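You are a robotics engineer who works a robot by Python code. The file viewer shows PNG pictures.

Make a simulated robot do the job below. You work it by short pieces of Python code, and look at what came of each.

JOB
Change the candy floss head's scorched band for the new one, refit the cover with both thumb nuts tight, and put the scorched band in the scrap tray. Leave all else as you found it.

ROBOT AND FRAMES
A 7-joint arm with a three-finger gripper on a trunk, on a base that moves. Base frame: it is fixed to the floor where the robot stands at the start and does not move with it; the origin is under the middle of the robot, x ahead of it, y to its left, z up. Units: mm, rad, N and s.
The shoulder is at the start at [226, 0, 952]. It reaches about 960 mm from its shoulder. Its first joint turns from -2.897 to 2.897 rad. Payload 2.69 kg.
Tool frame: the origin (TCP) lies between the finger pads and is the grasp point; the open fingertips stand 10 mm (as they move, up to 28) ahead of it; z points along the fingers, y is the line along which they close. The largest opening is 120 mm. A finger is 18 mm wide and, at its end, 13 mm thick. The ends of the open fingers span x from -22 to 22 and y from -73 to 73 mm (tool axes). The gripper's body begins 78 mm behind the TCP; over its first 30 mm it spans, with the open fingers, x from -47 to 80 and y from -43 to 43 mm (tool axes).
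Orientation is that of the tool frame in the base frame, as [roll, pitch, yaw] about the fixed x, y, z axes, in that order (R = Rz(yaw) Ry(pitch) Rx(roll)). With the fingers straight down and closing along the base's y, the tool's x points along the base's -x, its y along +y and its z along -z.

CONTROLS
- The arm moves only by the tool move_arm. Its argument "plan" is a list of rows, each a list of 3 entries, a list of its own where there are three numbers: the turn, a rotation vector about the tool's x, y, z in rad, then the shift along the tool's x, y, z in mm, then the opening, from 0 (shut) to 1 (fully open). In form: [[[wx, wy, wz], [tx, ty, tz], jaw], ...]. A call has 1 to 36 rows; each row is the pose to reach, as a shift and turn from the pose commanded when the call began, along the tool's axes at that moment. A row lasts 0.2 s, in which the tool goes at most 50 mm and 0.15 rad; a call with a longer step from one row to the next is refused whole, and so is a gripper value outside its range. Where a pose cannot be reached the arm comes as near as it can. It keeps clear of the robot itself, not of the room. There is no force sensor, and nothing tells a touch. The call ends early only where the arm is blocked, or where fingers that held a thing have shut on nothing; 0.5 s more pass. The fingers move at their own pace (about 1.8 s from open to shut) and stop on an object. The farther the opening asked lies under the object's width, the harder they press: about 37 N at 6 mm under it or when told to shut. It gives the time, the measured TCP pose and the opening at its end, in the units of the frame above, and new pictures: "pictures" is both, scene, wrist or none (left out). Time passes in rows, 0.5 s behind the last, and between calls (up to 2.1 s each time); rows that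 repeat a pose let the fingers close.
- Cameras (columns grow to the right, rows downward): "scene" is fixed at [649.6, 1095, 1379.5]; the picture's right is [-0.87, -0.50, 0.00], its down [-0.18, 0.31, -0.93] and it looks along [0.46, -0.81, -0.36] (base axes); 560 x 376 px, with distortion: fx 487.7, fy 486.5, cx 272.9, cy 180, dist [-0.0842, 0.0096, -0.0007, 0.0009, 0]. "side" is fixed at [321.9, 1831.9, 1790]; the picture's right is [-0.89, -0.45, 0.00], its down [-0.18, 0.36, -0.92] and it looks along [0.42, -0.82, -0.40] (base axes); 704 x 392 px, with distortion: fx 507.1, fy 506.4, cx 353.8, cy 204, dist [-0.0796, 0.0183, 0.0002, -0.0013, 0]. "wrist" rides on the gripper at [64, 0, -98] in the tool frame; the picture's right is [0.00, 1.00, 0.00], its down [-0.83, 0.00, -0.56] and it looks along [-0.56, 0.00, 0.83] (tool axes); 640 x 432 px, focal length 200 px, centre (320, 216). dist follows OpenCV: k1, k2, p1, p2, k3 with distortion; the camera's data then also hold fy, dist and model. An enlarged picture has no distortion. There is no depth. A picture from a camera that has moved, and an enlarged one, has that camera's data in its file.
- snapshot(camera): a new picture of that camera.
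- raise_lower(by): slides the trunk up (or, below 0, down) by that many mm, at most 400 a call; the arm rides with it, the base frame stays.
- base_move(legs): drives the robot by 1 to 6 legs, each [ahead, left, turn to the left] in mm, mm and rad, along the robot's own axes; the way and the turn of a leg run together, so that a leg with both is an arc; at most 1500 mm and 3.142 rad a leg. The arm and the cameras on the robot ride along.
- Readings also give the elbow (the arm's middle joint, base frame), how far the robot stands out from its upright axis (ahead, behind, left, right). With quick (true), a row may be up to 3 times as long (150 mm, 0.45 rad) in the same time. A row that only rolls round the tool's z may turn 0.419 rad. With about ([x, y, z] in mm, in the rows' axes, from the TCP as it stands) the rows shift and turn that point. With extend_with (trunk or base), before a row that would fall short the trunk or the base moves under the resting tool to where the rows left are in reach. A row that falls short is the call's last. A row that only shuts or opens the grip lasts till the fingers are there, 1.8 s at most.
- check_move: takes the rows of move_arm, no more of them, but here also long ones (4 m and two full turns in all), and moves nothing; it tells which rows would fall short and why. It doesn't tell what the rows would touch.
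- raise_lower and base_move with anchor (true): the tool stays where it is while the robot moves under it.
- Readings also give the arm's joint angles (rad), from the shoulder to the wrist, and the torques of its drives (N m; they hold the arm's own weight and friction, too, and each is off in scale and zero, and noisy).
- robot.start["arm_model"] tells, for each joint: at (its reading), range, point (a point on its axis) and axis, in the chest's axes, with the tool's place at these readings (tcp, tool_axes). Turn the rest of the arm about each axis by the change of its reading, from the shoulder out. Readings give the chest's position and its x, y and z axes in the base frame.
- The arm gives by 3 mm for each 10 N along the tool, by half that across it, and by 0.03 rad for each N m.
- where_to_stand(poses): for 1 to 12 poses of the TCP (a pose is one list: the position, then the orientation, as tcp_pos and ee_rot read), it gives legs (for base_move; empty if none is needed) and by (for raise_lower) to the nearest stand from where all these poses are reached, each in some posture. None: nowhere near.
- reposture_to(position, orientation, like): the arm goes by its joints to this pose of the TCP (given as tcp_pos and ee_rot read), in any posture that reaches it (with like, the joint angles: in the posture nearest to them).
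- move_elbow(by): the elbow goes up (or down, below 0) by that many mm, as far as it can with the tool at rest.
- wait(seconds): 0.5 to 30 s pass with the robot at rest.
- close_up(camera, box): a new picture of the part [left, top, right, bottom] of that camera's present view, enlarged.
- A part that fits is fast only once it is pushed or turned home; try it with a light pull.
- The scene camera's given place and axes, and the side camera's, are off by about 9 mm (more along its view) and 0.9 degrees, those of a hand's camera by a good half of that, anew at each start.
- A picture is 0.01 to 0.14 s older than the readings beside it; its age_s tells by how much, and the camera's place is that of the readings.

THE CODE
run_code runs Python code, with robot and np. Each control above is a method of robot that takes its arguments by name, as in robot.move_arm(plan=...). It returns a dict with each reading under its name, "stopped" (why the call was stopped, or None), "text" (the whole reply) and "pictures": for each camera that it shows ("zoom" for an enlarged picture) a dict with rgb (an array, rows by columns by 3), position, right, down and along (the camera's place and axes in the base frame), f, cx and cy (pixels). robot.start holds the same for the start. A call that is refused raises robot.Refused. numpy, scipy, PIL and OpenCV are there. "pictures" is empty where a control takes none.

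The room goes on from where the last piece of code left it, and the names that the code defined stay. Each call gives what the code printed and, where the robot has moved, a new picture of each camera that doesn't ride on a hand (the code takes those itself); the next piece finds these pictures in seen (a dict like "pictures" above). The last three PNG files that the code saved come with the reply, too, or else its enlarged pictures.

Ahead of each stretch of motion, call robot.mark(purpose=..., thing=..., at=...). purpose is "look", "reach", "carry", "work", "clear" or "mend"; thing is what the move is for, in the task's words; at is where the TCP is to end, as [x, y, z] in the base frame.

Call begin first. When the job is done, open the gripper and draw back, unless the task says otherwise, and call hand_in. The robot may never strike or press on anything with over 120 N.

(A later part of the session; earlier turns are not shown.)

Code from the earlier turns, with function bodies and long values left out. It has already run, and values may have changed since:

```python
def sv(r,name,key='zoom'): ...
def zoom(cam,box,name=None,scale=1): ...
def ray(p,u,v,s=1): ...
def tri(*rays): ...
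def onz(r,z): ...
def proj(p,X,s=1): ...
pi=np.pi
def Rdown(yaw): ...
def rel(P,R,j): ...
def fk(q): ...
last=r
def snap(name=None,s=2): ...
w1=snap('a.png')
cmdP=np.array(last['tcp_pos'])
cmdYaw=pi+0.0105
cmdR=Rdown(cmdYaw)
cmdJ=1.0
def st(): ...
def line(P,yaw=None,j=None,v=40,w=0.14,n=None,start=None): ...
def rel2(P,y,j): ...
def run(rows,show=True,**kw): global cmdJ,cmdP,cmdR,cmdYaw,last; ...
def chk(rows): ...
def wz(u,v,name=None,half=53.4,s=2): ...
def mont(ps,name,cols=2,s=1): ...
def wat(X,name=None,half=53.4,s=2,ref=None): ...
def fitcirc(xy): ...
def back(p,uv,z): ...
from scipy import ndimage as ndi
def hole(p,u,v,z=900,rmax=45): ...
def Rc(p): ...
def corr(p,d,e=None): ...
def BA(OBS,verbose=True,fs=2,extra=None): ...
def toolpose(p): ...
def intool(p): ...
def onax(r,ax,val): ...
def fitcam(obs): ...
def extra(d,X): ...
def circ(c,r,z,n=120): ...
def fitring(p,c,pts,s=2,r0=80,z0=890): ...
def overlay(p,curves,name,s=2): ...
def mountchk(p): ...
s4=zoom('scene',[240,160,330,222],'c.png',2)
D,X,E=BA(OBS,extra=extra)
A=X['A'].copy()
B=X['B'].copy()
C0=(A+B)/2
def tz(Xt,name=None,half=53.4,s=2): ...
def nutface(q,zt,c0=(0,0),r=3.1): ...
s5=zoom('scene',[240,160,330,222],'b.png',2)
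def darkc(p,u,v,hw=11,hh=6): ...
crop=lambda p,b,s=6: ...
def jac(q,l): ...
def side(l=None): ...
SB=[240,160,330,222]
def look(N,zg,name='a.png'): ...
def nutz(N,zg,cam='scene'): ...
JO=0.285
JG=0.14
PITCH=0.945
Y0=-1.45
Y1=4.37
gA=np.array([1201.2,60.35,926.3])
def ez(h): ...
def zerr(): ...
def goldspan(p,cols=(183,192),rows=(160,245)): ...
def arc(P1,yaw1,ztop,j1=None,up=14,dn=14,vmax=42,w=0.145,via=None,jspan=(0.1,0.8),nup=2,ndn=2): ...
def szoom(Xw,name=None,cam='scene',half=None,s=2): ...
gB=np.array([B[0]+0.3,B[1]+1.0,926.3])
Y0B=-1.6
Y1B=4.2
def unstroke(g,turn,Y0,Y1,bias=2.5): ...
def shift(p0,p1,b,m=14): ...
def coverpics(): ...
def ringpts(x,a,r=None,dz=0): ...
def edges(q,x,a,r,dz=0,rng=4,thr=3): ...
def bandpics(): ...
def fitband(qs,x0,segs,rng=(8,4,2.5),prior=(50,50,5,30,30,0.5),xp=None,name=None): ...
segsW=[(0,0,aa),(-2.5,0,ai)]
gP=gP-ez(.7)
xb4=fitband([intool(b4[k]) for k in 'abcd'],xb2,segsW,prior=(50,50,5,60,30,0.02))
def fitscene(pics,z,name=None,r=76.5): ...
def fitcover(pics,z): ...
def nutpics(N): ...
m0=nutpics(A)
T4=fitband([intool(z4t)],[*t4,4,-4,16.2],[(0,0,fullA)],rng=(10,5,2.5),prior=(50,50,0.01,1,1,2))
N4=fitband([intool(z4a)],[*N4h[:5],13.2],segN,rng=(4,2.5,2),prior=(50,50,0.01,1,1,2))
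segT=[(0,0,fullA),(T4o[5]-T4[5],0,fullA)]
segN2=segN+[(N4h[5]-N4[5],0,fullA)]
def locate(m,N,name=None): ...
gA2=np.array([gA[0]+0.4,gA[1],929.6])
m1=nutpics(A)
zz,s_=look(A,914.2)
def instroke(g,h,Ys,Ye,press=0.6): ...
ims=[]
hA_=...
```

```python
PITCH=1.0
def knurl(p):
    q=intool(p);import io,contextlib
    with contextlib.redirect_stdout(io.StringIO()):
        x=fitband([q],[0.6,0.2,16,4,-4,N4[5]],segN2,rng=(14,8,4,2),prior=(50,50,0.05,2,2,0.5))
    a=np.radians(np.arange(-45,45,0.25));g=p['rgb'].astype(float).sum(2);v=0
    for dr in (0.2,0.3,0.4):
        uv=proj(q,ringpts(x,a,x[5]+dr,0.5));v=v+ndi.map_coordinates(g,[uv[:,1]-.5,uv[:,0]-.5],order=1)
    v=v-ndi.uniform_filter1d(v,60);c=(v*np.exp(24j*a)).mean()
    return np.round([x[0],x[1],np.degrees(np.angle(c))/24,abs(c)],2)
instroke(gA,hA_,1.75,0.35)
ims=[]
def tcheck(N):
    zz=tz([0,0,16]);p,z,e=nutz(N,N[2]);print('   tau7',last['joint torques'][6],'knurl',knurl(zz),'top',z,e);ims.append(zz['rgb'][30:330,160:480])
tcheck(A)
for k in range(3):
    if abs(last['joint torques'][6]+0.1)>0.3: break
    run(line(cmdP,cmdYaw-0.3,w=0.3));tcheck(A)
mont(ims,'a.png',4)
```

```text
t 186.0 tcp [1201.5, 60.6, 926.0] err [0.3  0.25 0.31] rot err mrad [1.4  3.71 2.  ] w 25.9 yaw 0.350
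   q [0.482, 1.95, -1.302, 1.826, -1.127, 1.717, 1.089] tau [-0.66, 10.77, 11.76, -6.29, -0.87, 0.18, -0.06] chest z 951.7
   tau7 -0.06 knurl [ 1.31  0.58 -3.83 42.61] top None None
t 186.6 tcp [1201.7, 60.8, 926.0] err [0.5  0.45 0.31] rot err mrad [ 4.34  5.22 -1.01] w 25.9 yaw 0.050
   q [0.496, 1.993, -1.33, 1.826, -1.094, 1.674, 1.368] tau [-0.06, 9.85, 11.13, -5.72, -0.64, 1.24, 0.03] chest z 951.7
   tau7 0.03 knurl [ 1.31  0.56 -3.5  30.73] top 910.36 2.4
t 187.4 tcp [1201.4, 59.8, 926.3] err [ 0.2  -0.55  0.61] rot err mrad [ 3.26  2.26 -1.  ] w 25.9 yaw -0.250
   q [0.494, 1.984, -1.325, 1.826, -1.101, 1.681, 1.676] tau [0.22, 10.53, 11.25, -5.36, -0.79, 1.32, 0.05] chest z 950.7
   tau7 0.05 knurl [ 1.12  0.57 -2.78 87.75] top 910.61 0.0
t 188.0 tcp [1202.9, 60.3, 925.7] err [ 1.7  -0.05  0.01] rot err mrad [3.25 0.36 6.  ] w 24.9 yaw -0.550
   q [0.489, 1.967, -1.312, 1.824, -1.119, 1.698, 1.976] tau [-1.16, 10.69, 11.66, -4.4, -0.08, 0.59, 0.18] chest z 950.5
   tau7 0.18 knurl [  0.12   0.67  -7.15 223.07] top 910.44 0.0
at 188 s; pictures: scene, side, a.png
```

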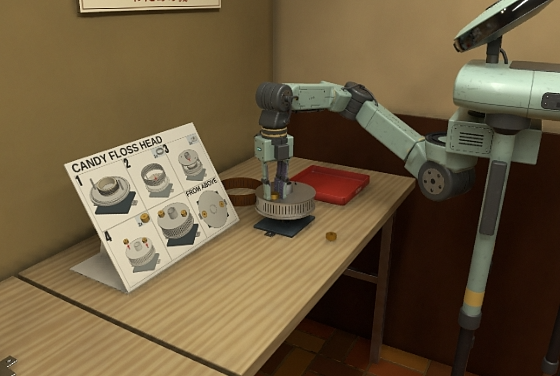

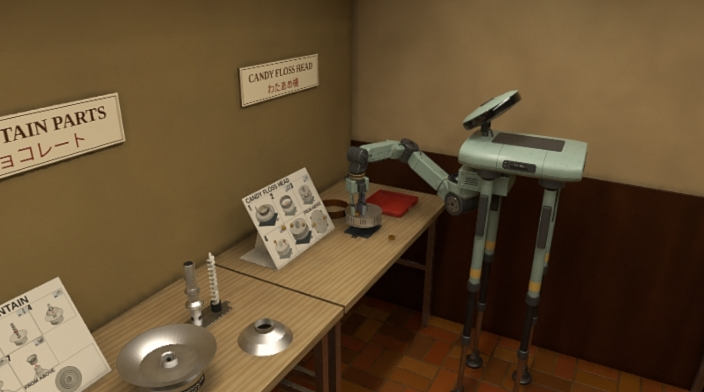

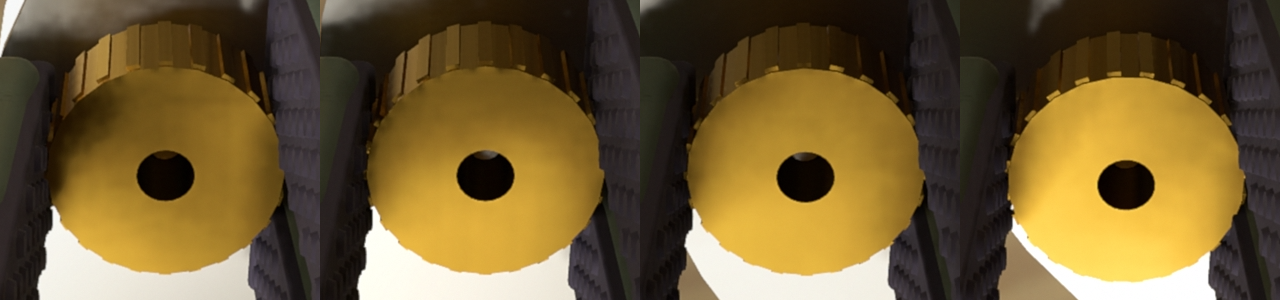

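```python
sc_=[zoom('scene',SB)]
for k in range(2):
    run(line(cmdP,cmdYaw-0.17,w=0.3));tcheck(A);sc_.append(zoom('scene',SB))
    if last['joint torques'][6]>0.5: break
mont(ims[-3:],'a.png',3)
mont([crop(s_,(170,180,260,250),5) for s_ in [s4]+sc_],'b.png',2)
```

```text
t 188.7 tcp [1203.4, 58.5, 926.0] err [ 2.2  -1.85  0.31] rot err mrad [ 4.88 -2.91  9.  ] w 24.9 yaw -0.720
   q [0.501, 1.995, -1.328, 1.829, -1.101, 1.672, 2.129] tau [-1.69, 10.0, 11.77, -4.14, 0.5, 0.75, 0.26] chest z 950.4
   tau7 0.26 knurl [ -0.69   0.24  -0.77 252.35] top 910.43 0.0
t 189.4 tcp [1203.2, 58.1, 926.0] err [ 2.   -2.25  0.31] rot err mrad [-1.32 -3.13  6.  ] w 24.9 yaw -0.890
   q [0.487, 1.962, -1.309, 1.827, -1.126, 1.709, 2.316] tau [-2.5, 10.39, 12.34, -4.43, 0.4, -0.43, 0.37] chest z 951.0
   tau7 0.37 knurl [ -0.79  -0.06  -6.44 288.69] top 910.43 0.0
at 189 s; pictures: scene, side, a.png, b.png
```

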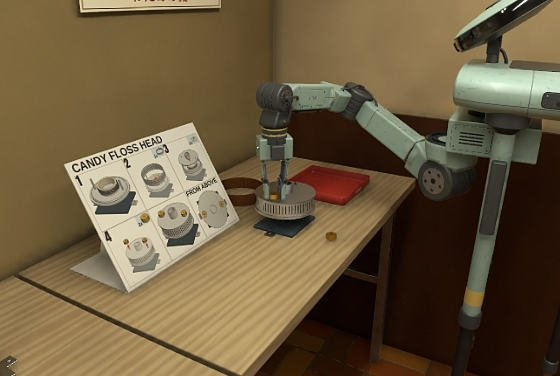

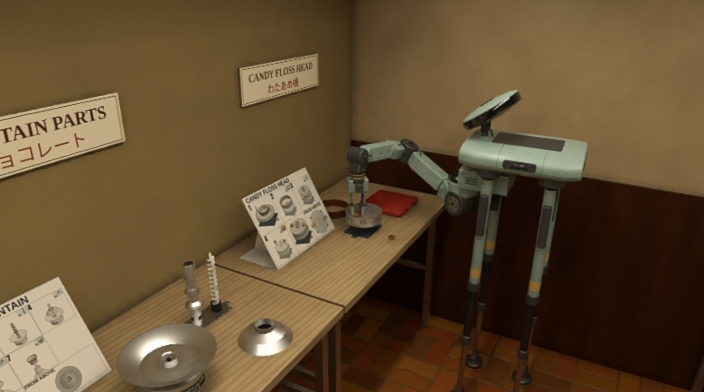

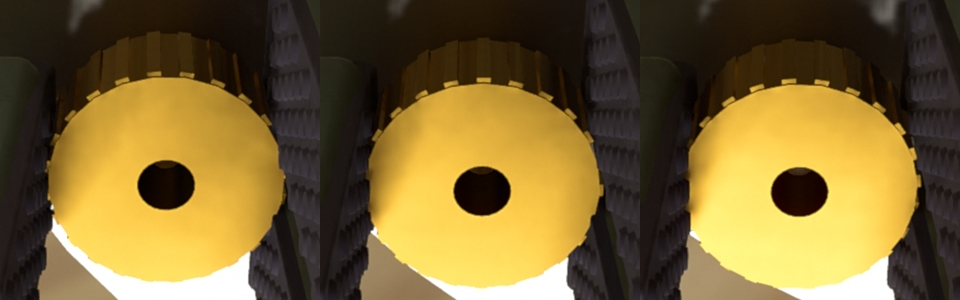

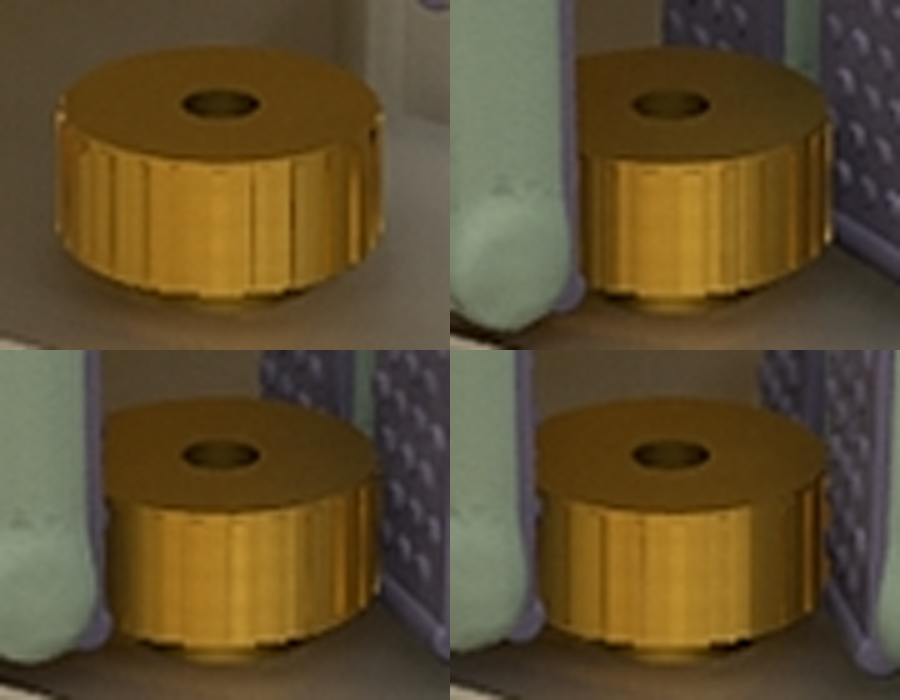

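```python
pB=np.array([1050.2,29.8,830.6])
robot.mark(purpose='clear',thing='first thumb nut',at=cmdP.tolist())
run([(cmdP,cmdYaw,JO)],show=False);print(nutz(A,A[2])[1:])
robot.mark(purpose='reach',thing='second thumb nut',at=pB.tolist())
rows=arc(pB,1.65,970,j1=0.32,up=28,dn=20,ndn=2);chk(rows)
print([ (round(np.linalg.norm(P[:2]-C0[:2])),round(P[2])) for P,y,j in rows])
run(rows)
zz=tz([0,0,16]);print(knurl(zz));p,z,e=nutz(A,A[2]);print('A',z,e)
mont([zz,p],'a.png')
```

```text
(np.float64(910.42), 0.0)
every row is in reach
[(61, 936), (61, 954), (60, 960), (59, 965), (60, 968), (64, 969), (71, 970), (81, 970), (94, 970), (108, 969), (123, 966), (137, 957), (147, 942), (151, 926), (152, 909), (152, 894), (152, 880), (152, 868), (152, 858), (152, 851), (152, 838), (152, 831)]
t 194.8 tcp [1051.2, 30.5, 830.8] err [1.  0.7 0.2] rot err mrad [-1.13  1.51  3.  ] w 37.2 yaw 1.650
   q [0.545, 1.719, -1.244, 2.395, -1.23, 1.679, 0.251] tau [-1.57, 8.47, 10.78, -3.03, -0.01, 0.0, -0.06] chest z 950.9
[ 0.05 -0.01 -0.5  24.54]
A 910.43 0.0
at 195 s; pictures: scene, side, a.png
```

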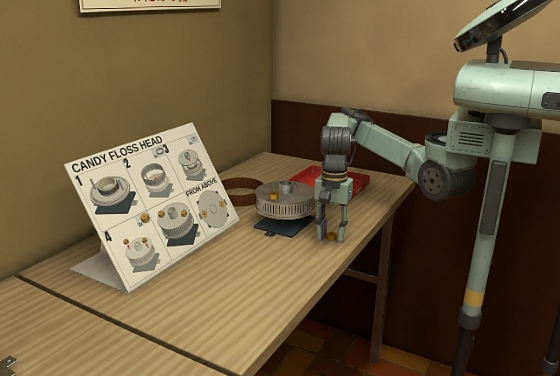

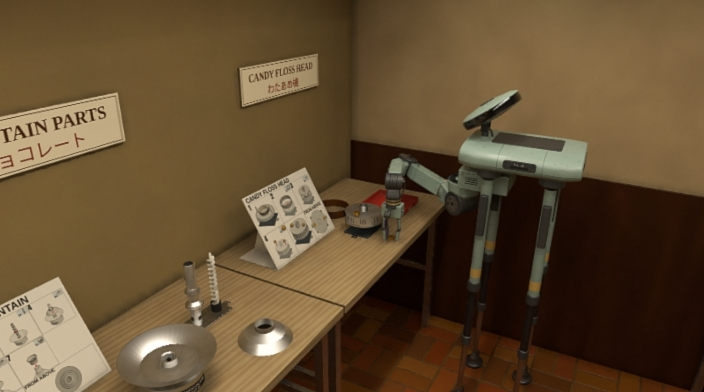

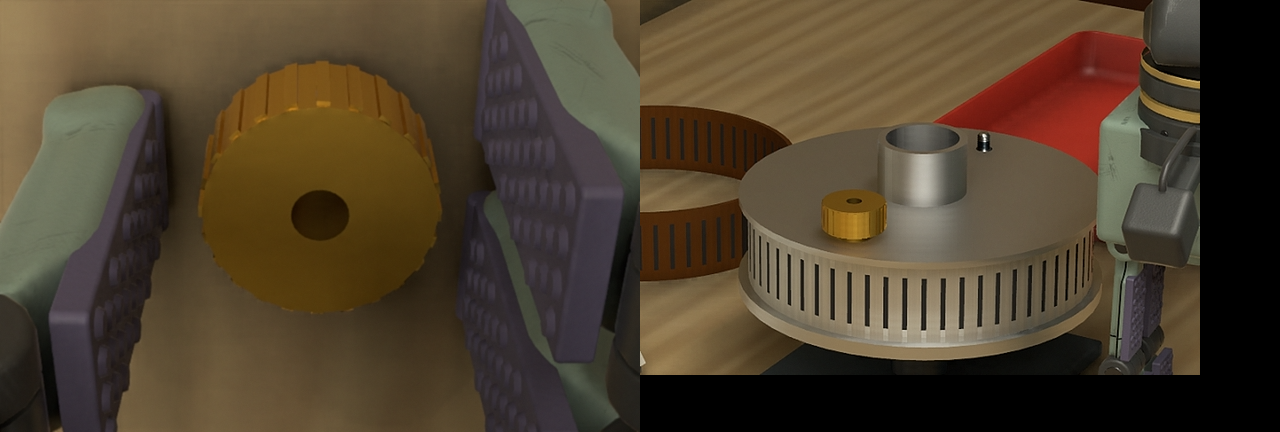

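```python
pB=pB+cmdR@np.array([-0.4,-0.2,0])
hB=np.array([gB[0],gB[1],974.0])
robot.mark(purpose='carry',thing='second thumb nut',at=[float(gB[0]),float(gB[1]),929.0])
run([(pB,cmdYaw,cmdJ),(pB,cmdYaw,JG)],show=False)
assert 23<last['width']<28
rows=arc(hB,Y1B,984,up=14,dn=0,vmax=36);chk(rows)
print([ (round(np.linalg.norm(P[:2]-C0[:2])),round(P[2])) for P,y,j in rows])
run(rows);zerr()
k0=nutpics(B);k0s=tz([0,0,62],'b.png');mont([k0['n'],k0['t'],k0['s'],k0['w']],'a.png');print(knurl(k0['n']))
```

```text
every row is in reach
[(152, 836), (152, 845), (152, 853), (152, 865), (152, 878), (152, 894), (152, 911), (152, 930), (149, 949), (140, 967), (125, 979), (107, 983), (89, 984), (74, 984), (62, 984), (54, 984), (51, 983), (52, 982), (56, 979), (58, 974)]
t 200.7 tcp [1199.3, -61.0, 973.0] err [ 1.26 -2.26 -1.  ] rot err mrad [ 3.4  -0.08  2.19] w 25.3 yaw 4.200
   q [0.752, 1.85, -1.063, 1.906, -1.112, 1.929, -2.88] tau [-2.41, 9.72, 11.87, -4.12, 0.13, 0.17, -0.06] chest z 950.9
z err [-1.   -0.11 -1.99] mean -1.03
[-0.45  0.45 -6.65 55.49]
at 201 s; pictures: scene, side, b.png, a.png
```

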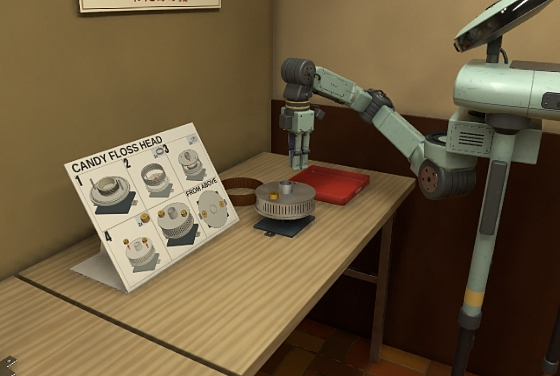

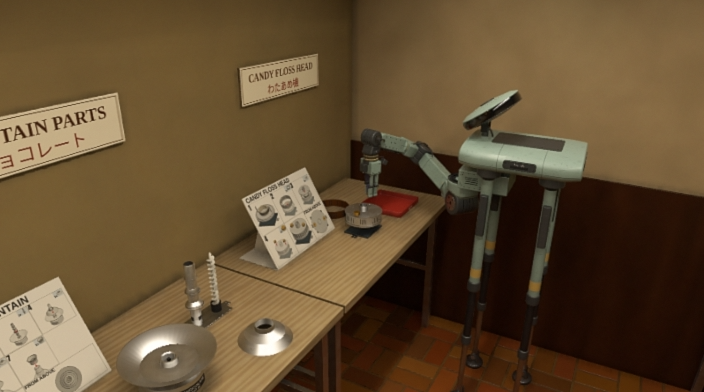

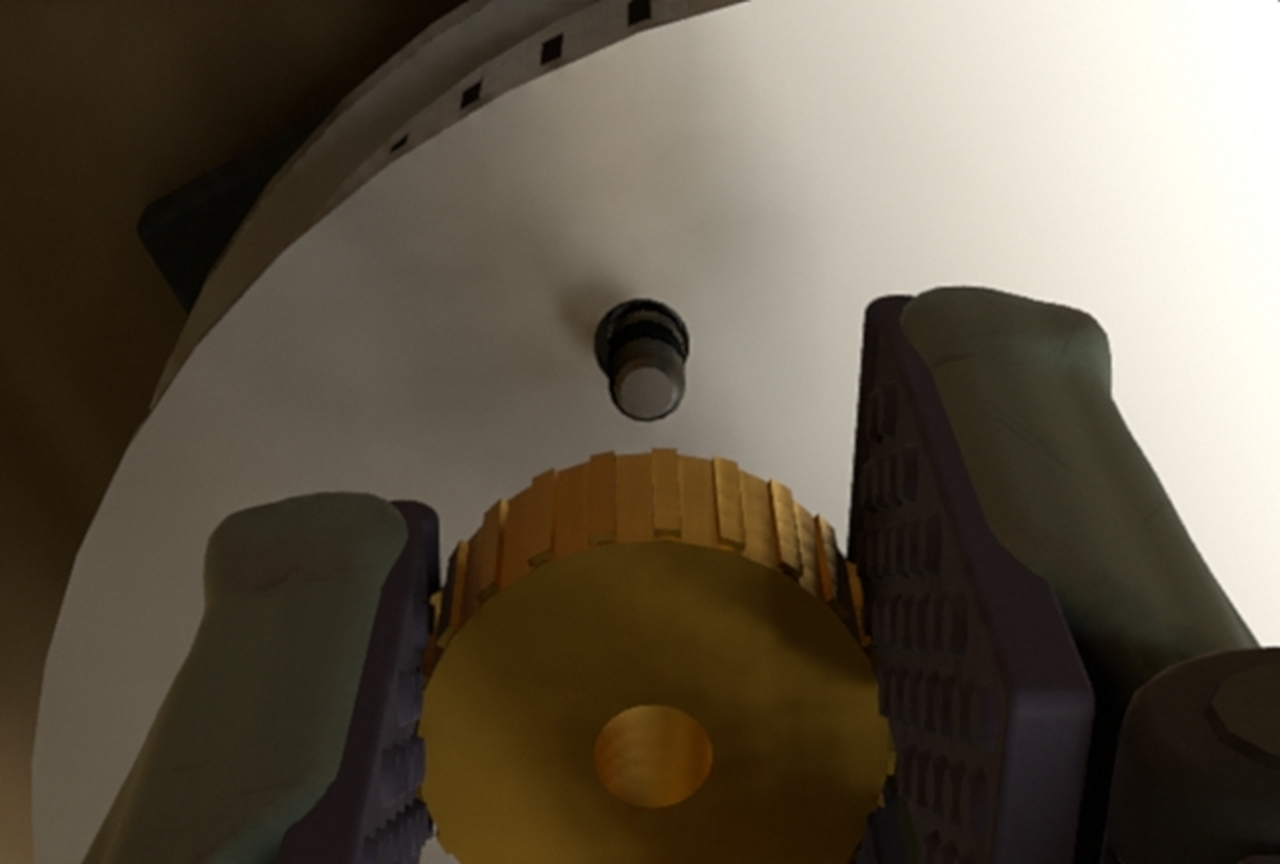

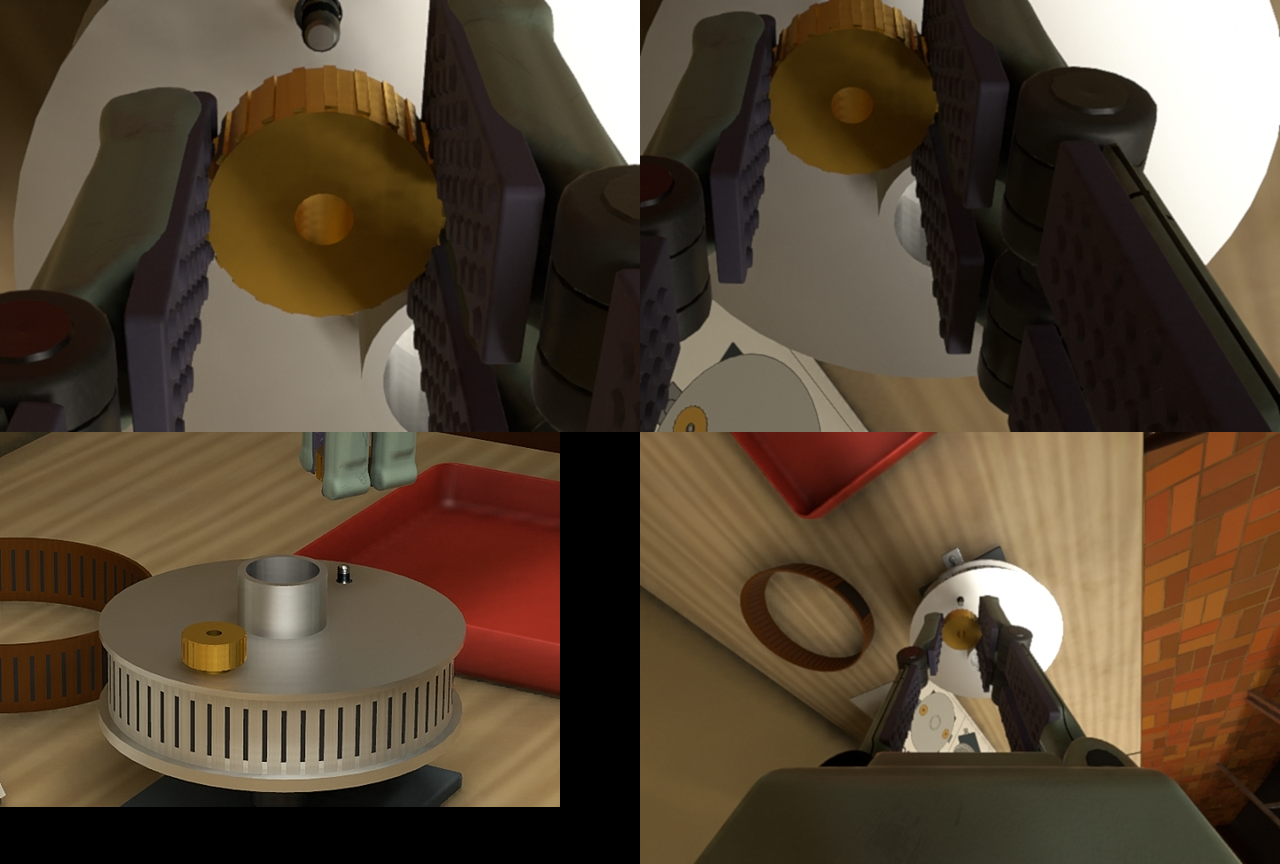

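```python
def covr(P,y):
    ps=[intool(zoom('wrist',[240,115,480,277]))];t=Rdown(y).T@(np.r_[C0[:2],894.7]-P+[0,0.5,0])
    x=fitband(ps,[*t,4,-4,81.2],[(0,0,np.radians(np.arange(0,360,2)))],rng=(5,3,2),prior=(50,50,5,5,5,0.05))
    o=ps[0]['position'];return o+(x[:3]-o)*81.2/x[5]
cv0=covr(cmdP,cmdYaw)
stud=back(intool(k0s),[(646/2,392/2)],cv0[2]-8.9+0.2)[0]
Nn=fitband([intool(k0['n'])],[-0.4,0.4,16,4,-4,N4[5]],segN2,rng=(5,2.5,2),prior=(50,50,5,20,20,0.05))
o=intool(k0['n'])['position'];Np=o+(Nn[:3]-o)*N4[5]/Nn[5]
print('cover',cv0,'stud',stud,'nut',Np)
d=cmdR@np.r_[(stud-Np)[:2],0];print(d)
hB2=np.r_[hB[:2]+d[:2],940.0]
run([(hB2+ez(h),Y1B,JG) for h in (26,13,4,0)]);zerr()
cv1=covr(cmdP,cmdYaw);stud1=stud+cv1-cv0;d=cmdR@np.r_[(stud1-Np)[:2],0];print(stud1,d)
k1=nutpics(B)
mont([k1['n'],overlay(k1['s'],[circ(B,13.7,903.6+stud1[2]-Np[2],40),circ(B,13.7,903.6+stud1[2]-Np[2]-12.3,40)],None,6)[400:1000,1780:2380]],'a.png')
```

```text
ring [-52.14  28.44  78.78  -2.8    0.    81.2 ] n 137 inl 134 mad 0.13
ring [-0.87  0.47 16.76 -2.19  1.45 13.42] n 143 inl 134 mad 0.20
cover [-52.14  28.44  78.78] stud [-0.18  0.55 70.08] nut [-0.06  0.43 15.37]
[-0.04  0.16  0.  ]
t 201.8 tcp [1198.0, -60.3, 939.2] err [ 0.   -1.73 -0.8 ] rot err mrad [ 0.4   2.75 -0.82] w 25.3 yaw 4.200
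   q [0.794, 1.857, -1.145, 1.969, -1.126, 1.827, -2.894] tau [-1.61, 9.61, 11.79, -3.97, 0.0, 0.0, -0.09] chest z 951.8
z err [-0.8  -0.53 -1.37] mean -0.90
ring [-52.17  28.09  45.66   3.9   -1.83  81.2 ] n 109 inl 105 mad 0.19
[-0.22  0.2  36.96] [ 0.28  0.03 -0.  ]
at 202 s; pictures: scene, side, a.png
```

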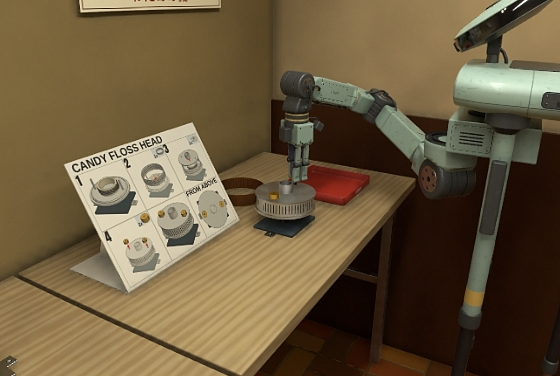

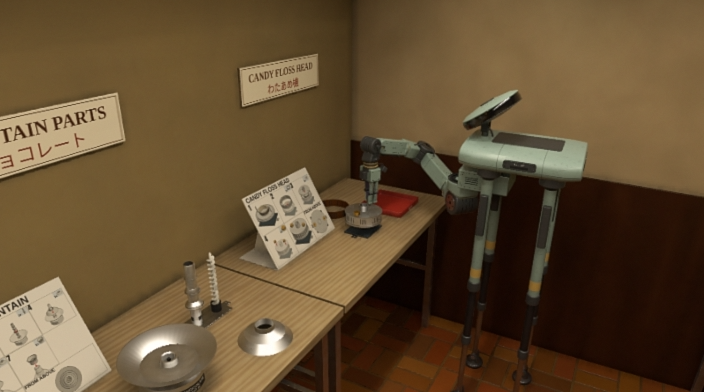

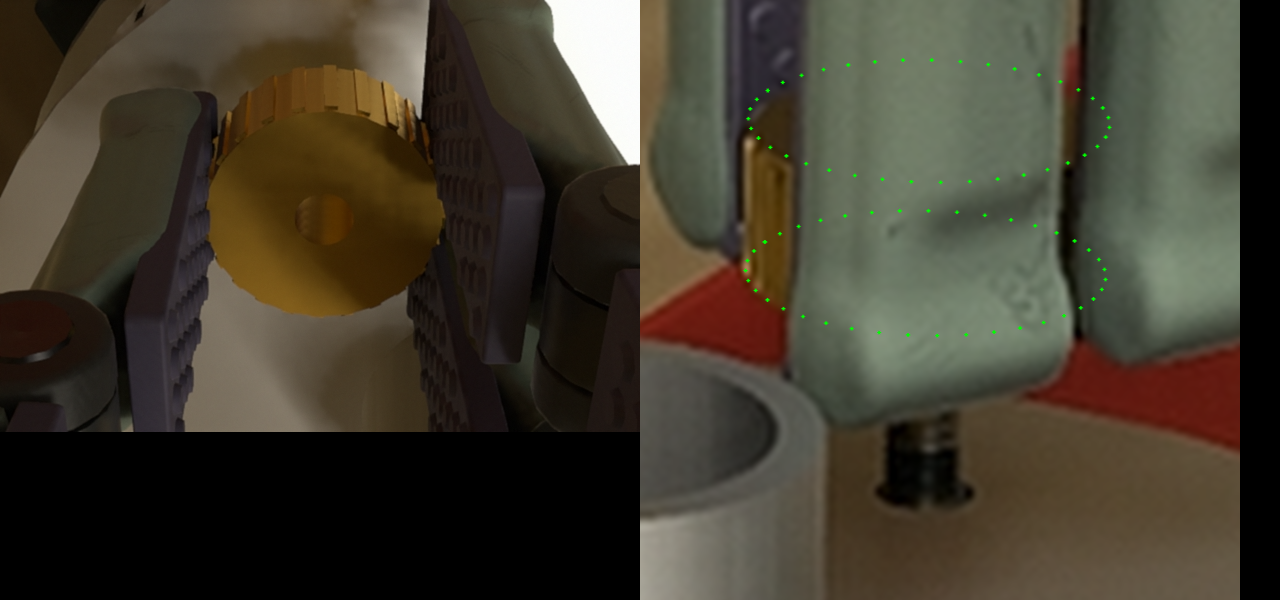

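```python
gB2=np.r_[hB2[:2]+[0.1,0],928.4]
run([(gB2+ez(h),Y1B,JG) for h in (9,6.5,3.5,0)]);zerr()
cv2=covr(cmdP,cmdYaw);print('sank',cv1[2]-cv2[2],knurl(tz([0,0,16])))
assert cv1[2]-cv2[2]>8
robot.mark(purpose='work',thing='second thumb nut',at=gB.tolist())
run(line([gB[0],gB[1],927.1],Y0B,JG,w=0.417));zerr()
zz,s_=look(B,913.6);mont([zz,crop(s_,(295,80,395,165),5)],'a.png')
```

```text
t 202.8 tcp [1199.2, -58.9, 933.2] err [ 1.1  -0.33  4.8 ] rot err mrad [ 2.52  0.41 -0.81] w 25.3 yaw 4.200
   q [0.794, 1.848, -1.154, 1.979, -1.138, 1.819, -2.887] tau [-2.01, 7.76, 7.56, -2.12, 0.09, -0.13, -0.06] chest z 952.0
z err [4.8  5.6  4.56] mean 4.99
ring [-50.8   26.84  37.12  22.35 -32.11  81.2 ] n 81 inl 74 mad 0.27
sank 8.535408145019431 [-0.46  0.45 -6.53 46.2 ]
t 206.1 tcp [1198.8, -61.8, 927.8] err [ 0.76 -3.06  0.7 ] rot err mrad [-1.11 -3.56 -5.  ] w 25.3 yaw -1.600
   q [0.869, 2.028, -1.264, 1.988, -1.033, 1.639, 2.827] tau [-2.5, 8.59, 10.9, -3.84, 0.65, -0.44, -0.08] chest z 951.4
z err [ 0.7 -0.   0.3] mean 0.33
in tool (array([-0.43,  0.41,  3.21]), np.float64(0.013)) side N [ 1.79 -2.47]
nut top z 913.52 0.0
Traceback (most recent call last):
  File "code73", line 8, in <module>
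    zz,s_=look(B,913.6);mont([zz,crop(s_,(295,80,395,165),5)],'a.png')
                                 ~~~~^^^^^^^^^^^^^^^^^^^^^^^
  File "code23", line 9, in <lambda>
    crop=lambda p,b,s=6:cv2.resize(p['rgb'][b[1]:b[3],b[0]:b[2]],None,fx=s,fy=s,interpolation=cv2.INTER_CUBIC)
                                                                                              ^^^^^^^^^^^^^^^
AttributeError: 'numpy.ndarray' object has no attribute 'INTER_CUBIC'
at 206 s; pictures: scene, side, a.png
```

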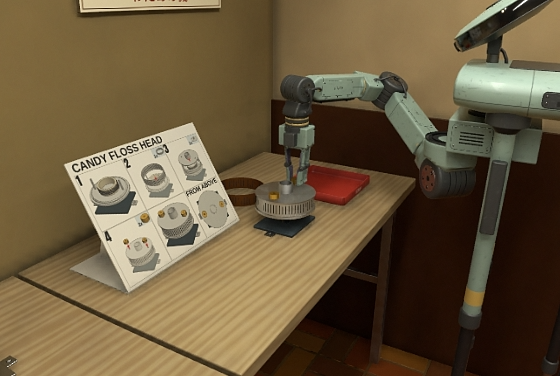

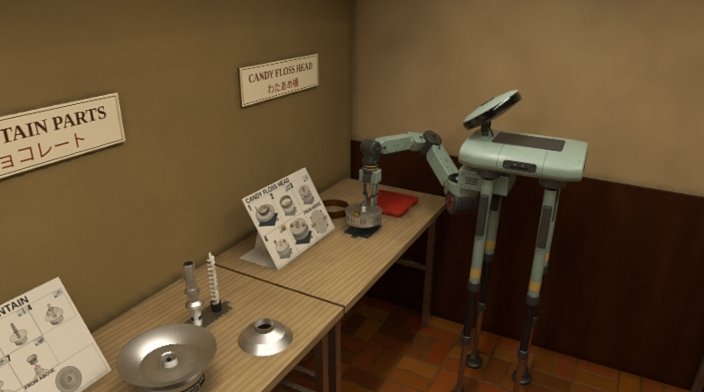

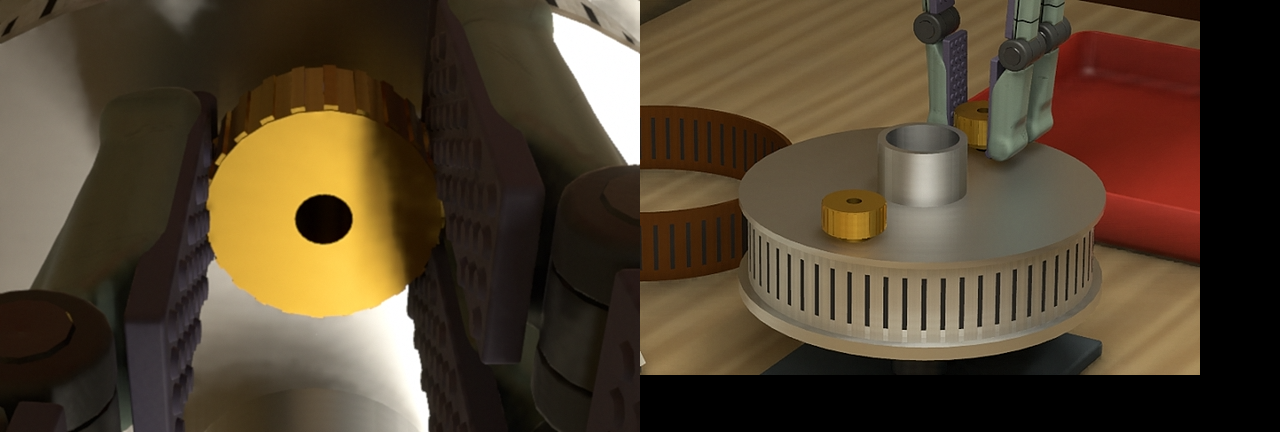

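```python
import cv2
hB_=913.52-B[2];ims=[]
for k in range(3):
    instroke(gB,hB_,Y1B,Y0B)
    p,z,e=nutz(B,B[2]+hB_-0.92);print('nut top',z,e,'left',z-B[2]);ims.append(crop(p,(295,80,395,165),4))
    d_=hB_-(z-B[2]);hB_=z-B[2]
    if last['stopped'] or not 0.7<d_<1.1 or hB_<0.9: break
mont(ims,'a.png',3)
```

```text
t 214.0 tcp [1198.3, -59.1, 928.8] err [ 0.26 -0.36  1.06] rot err mrad [ 2.95 -1.69 -8.  ] w 25.5 yaw -1.600
   q [0.857, 1.993, -1.244, 1.984, -1.052, 1.672, 2.845] tau [-1.93, 8.77, 9.57, -2.5, 0.66, 0.66, -0.12] chest z 951.3
nut top 912.56 0.1 left 2.0037585763727748
t 221.9 tcp [1199.1, -61.4, 928.6] err [ 1.06 -2.66  1.82] rot err mrad [-1.98  0.65 -2.  ] w 25.4 yaw -1.600
   q [0.86, 2.007, -1.253, 1.988, -1.045, 1.662, 2.834] tau [-2.15, 8.63, 10.57, -3.86, 0.56, -0.51, 0.0] chest z 951.0
nut top 911.79 0.1 left 1.233758576372793
t 229.8 tcp [1199.2, -59.7, 926.4] err [ 1.16 -0.96  0.39] rot err mrad [-3.02 -0.5  -1.  ] w 25.7 yaw -1.600
   q [0.86, 2.011, -1.258, 1.988, -1.045, 1.656, 2.833] tau [-1.5, 8.86, 11.76, -5.08, 0.28, -0.16, -0.02] chest z 950.6
nut top 910.87 0.0 left 0.3137585763728339
at 230 s; pictures: scene, side, a.png
```

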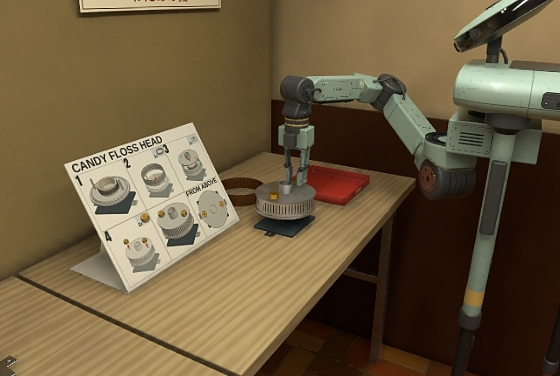

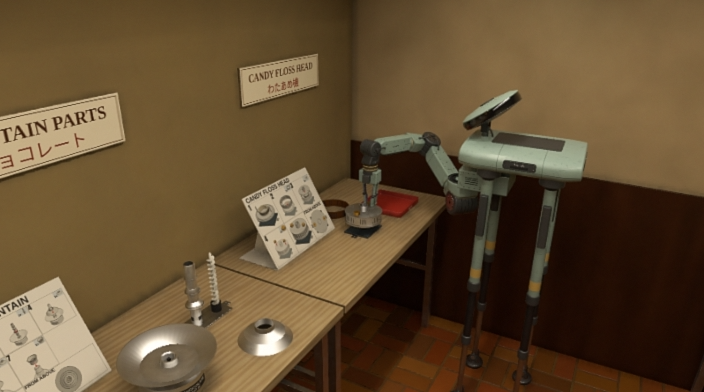

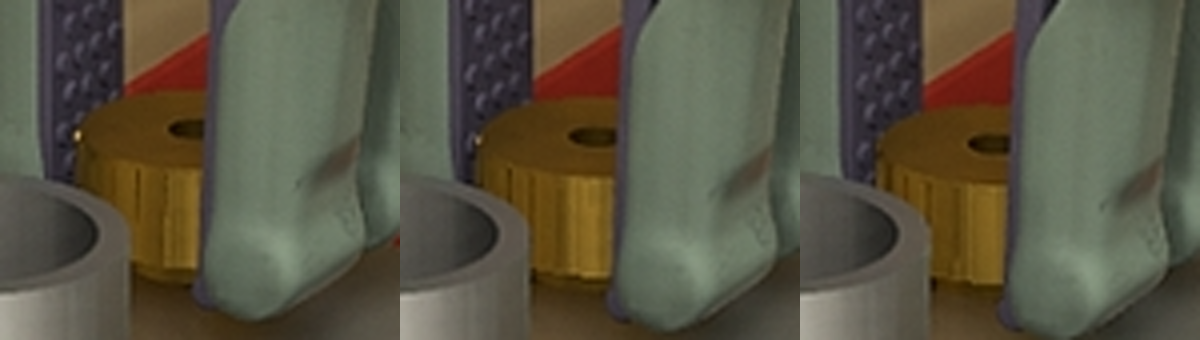

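```python
instroke(gB,hB_,Y1B,Y1B-2.2,press=0.4)
ims=[];tcheck(B)
for k in range(6):
    t7=last['joint torques'][6]
    if t7>0.33 or last['stopped']: break
    run(line(cmdP,cmdYaw-(0.3 if t7<0.15 else 0.17),w=0.31));tcheck(B)
mont(ims,'a.png',4)
```

```text
t 235.9 tcp [1199.0, -59.9, 925.0] err [ 0.96 -1.16 -0.86] rot err mrad [-3.47 -4.43 -2.99] w 25.4 yaw 2.000
   q [0.853, 1.984, -1.244, 1.995, -1.063, 1.676, -0.75] tau [-2.15, 8.88, 12.18, -5.03, 0.05, -1.25, -0.01] chest z 951.1
   tau7 -0.01 knurl [  0.48   0.43   5.11 101.54] top 910.61 0.0
t 236.6 tcp [1199.0, -59.8, 924.9] err [ 0.96 -1.06 -0.96] rot err mrad [-1.07  0.46 -0.  ] w 25.4 yaw 1.700
   q [0.85, 1.972, -1.237, 1.991, -1.068, 1.688, -0.449] tau [-1.89, 9.24, 11.66, -5.97, -0.37, -0.79, 0.02] chest z 950.5
   tau7 0.02 knurl [ 0.53  0.43  5.24 85.18] top 910.57 0.0
t 237.1 tcp [1199.0, -59.7, 924.9] err [ 0.96 -0.96 -0.96] rot err mrad [-1.7   1.91  4.  ] w 25.4 yaw 1.400
   q [0.846, 1.967, -1.237, 1.991, -1.07, 1.691, -0.148] tau [-1.77, 8.98, 11.77, -6.17, -0.34, -0.88, 0.21] chest z 950.9
   tau7 0.21 knurl [ 0.56  0.42  5.52 80.4 ] top 910.53 0.0
t 237.8 tcp [1198.8, -59.6, 924.8] err [ 0.76 -0.86 -1.06] rot err mrad [-4.46  5.38  3.99] w 25.4 yaw 1.230
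   q [0.855, 1.997, -1.255, 1.988, -1.049, 1.667, 0.003] tau [-1.55, 8.81, 12.23, -5.75, -0.45, -1.08, 0.27] chest z 950.8
   tau7 0.27 knurl [ 0.68  0.54  2.25 81.57] top 910.43 0.1
t 238.4 tcp [1197.4, -60.2, 926.8] err [-0.64 -1.46  0.94] rot err mrad [-1.37  3.72  9.  ] w 25.4 yaw 1.060
   q [0.845, 1.963, -1.234, 1.99, -1.07, 1.695, 0.187] tau [-1.41, 9.09, 11.54, -5.54, -0.48, -0.64, 0.19] chest z 950.6
   tau7 0.19 knurl [ 0.3   0.74 -5.8  83.82] top 910.44 0.1
t 238.9 tcp [1197.9, -60.0, 926.7] err [-0.14 -1.26  0.84] rot err mrad [4.44 2.33 7.  ] w 25.4 yaw 0.890
   q [0.857, 1.991, -1.25, 1.99, -1.051, 1.665, 0.342] tau [-0.18, 9.41, 10.96, -5.59, -0.19, 0.73, 0.29] chest z 950.6
   tau7 0.29 knurl [-0.25  0.62 -0.51 89.64] top 910.36 1.8
t 239.5 tcp [1199.8, -59.1, 925.2] err [ 1.76 -0.36 -0.66] rot err mrad [ 4.42 -4.1  11.  ] w 25.4 yaw 0.720
   q [0.845, 1.955, -1.232, 1.993, -1.08, 1.693, 0.525] tau [-0.26, 9.24, 11.31, -4.08, 0.33, 1.5, 0.25] chest z 953.3
   tau7 0.25 knurl [-1.09  0.23  5.62 40.82] top 909.67 2.6
at 240 s; pictures: scene, side, a.png
```

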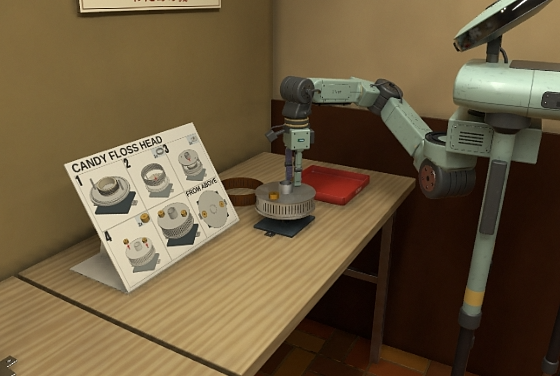

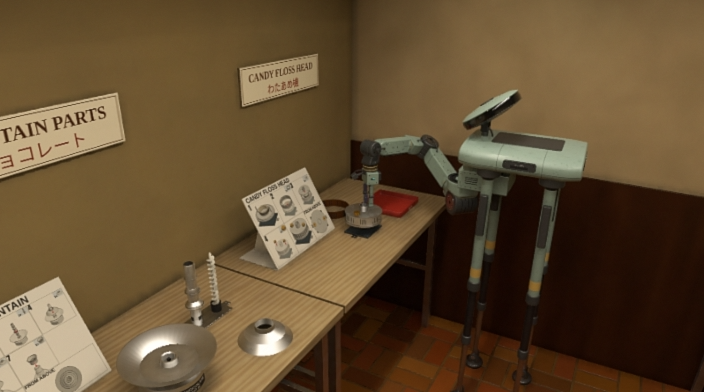

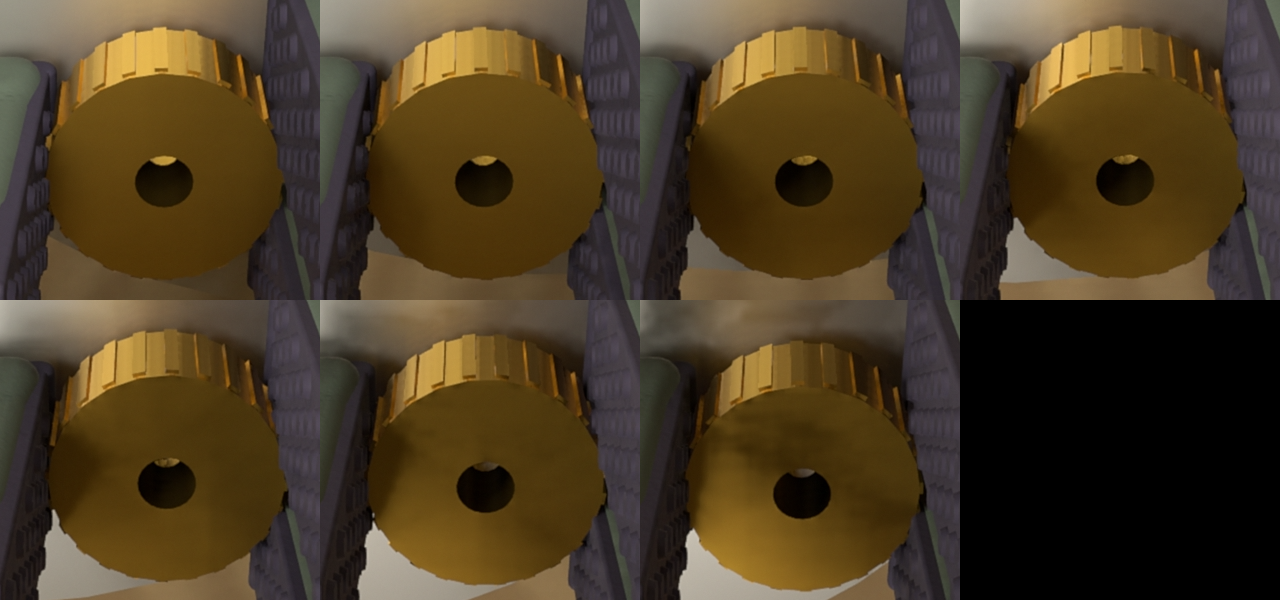

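```python
run(line(cmdP,cmdYaw-0.17,w=0.31));tcheck(B)
robot.mark(purpose='clear',thing='second thumb nut',at=cmdP.tolist())
run([(cmdP,cmdYaw,JO)],show=False)
gP2=gP+[0,0,0.3]
robot.mark(purpose='reach',thing='scorched band',at=gP2.tolist())
rows=arc(gP2,pi/2,964,j1=0.2,up=28,dn=34,ndn=3);chk(rows)
print([ (round(np.linalg.norm(P[:2]-C0[:2])),round(P[2])) for P,y,j in rows])
run(rows)
b5=bandpics();xb5=fitband([intool(b5[k]) for k in 'abcd'],xb4,segsW,rng=(10,6,4,2.5),prior=(50,50,5,60,30,0.02))
print('A',nutz(A,A[2])[1:],'B',nutz(B,B[2])[1:]);fitcover(b5,894.7)
mont([b5['w'],b5['sd']],'a.png');mont([b5['s']],'b.png',1,2)
TR=back(corr(w1,D,E[1]),np.array([(196,156),(497,175),(523,409),(304,403)])/2,830);print(TR,TR.mean(0))
```

```text
t 240.1 tcp [1199.9, -59.5, 925.2] err [ 1.86 -0.76 -0.66] rot err mrad [ 6.44 -5.41 17.01] w 25.4 yaw 0.550
   q [0.857, 1.983, -1.246, 1.995, -1.063, 1.665, 0.675] tau [-0.96, 9.23, 11.07, -4.79, 0.46, 0.92, 0.43] chest z 953.1
   tau7 0.43 knurl [-1.02 -0.05  3.8  31.52] top 906.95 2.8
every row is in reach
[(58, 936), (58, 954), (64, 961), (81, 964), (106, 964), (136, 962), (163, 943), (172, 913), (172, 887), (172, 869), (172, 853), (172, 841), (172, 835)]
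t 243.7 tcp [1335.9, -105.3, 833.7] err [-0.1 -0.3 -1.2] rot err mrad [-2.    2.59  0.2 ] w 23.1 yaw 1.571
   q [0.735, 1.733, -1.422, 1.653, -1.393, 1.705, -0.62] tau [-2.0, 12.34, 13.19, -2.1, -0.01, -0.01, -0.05] chest z 952.1
ring [ 1.9  75.    0.1   0.11 -2.32 76.5 ] n 128 inl 125 mad 0.19
A (np.float64(910.42), 0.0) B (np.float64(910.48), 0.0)
ring [1199.53   -1.28  894.59    0.21    2.37   81.2 ] n 89 inl 83 mad 0.10
[[1092.75 -408.41  830.  ]
 [1096.62 -177.7   830.  ]
 [1313.37 -184.43  830.  ]
 [1313.64 -420.17  830.  ]] [1204.09 -297.68  830.  ]
at 244 s; pictures: scene, side, a.png, b.png
```

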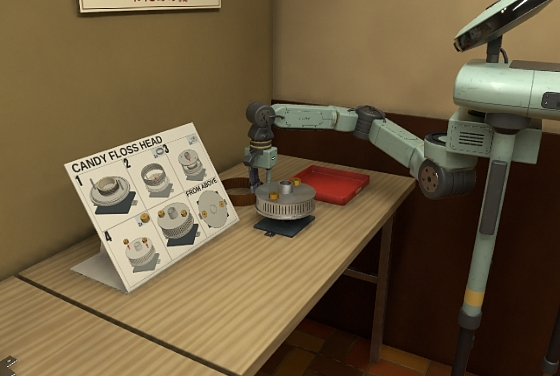

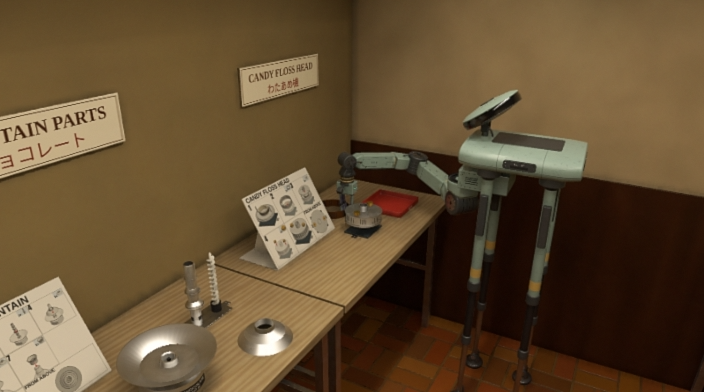

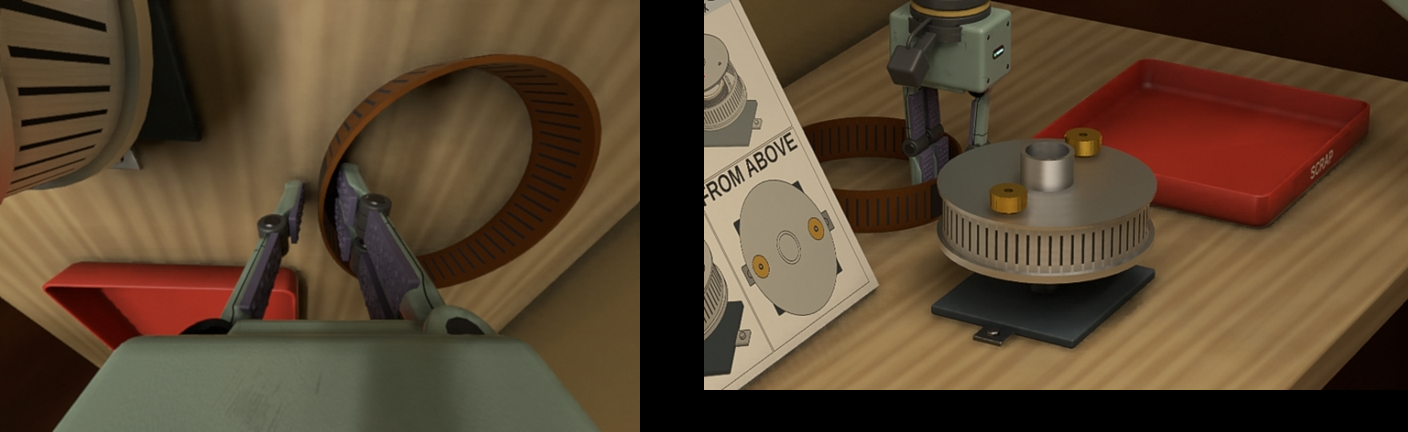

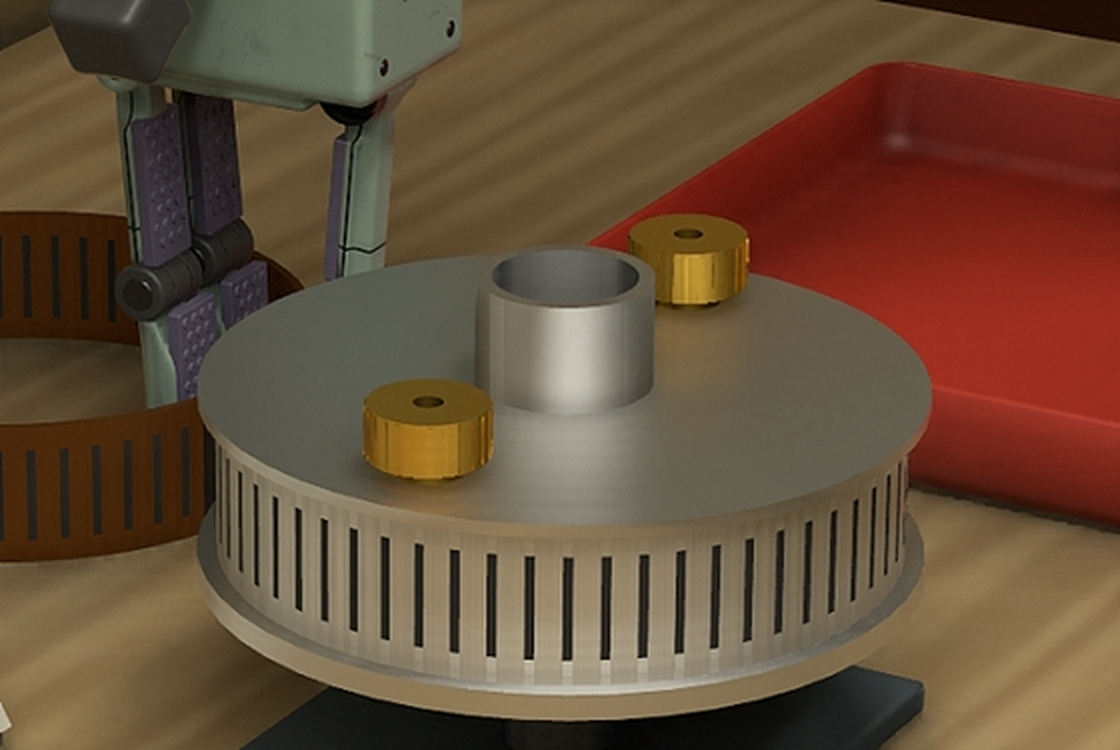

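```python
def enh(i):
    g=i.astype(float);g=(g/255)**0.6*255;return cv2.resize(g.astype(np.uint8),None,fx=2,fy=2,interpolation=cv2.INTER_CUBIC)
mont([enh(i) for i in ims[-4:]],'a.png',2)
sF=[zoom('scene',SB) for _ in range(4)]
print('A was',darkc(s4,214,200),darkc(s5,214,200),'now',[darkc(s_,214,200) for s_ in sF])
print('B was',darkc(s4,344,117),darkc(s5,344,117),'now',[darkc(s_,344,117) for s_ in sF])
mont([crop(s4,(170,180,260,250),6),crop(sF[0],(170,180,260,250),6),crop(s4,(300,95,390,165),6),crop(sF[0],(300,95,390,165),6)],'b.png')
```

```text
A was [214.02 200.88] [214.03 200.89] now [array([214.09, 201.06]), array([214.12, 201.07]), array([214.1 , 201.08]), array([214.12, 201.06])]
B was [344.24 116.86] [344.22 116.85] now [array([344.28, 117.05]), array([344.26, 117.03]), array([344.26, 117.04]), array([344.26, 117.01])]
at 244 s; pictures: a.png, b.png
```

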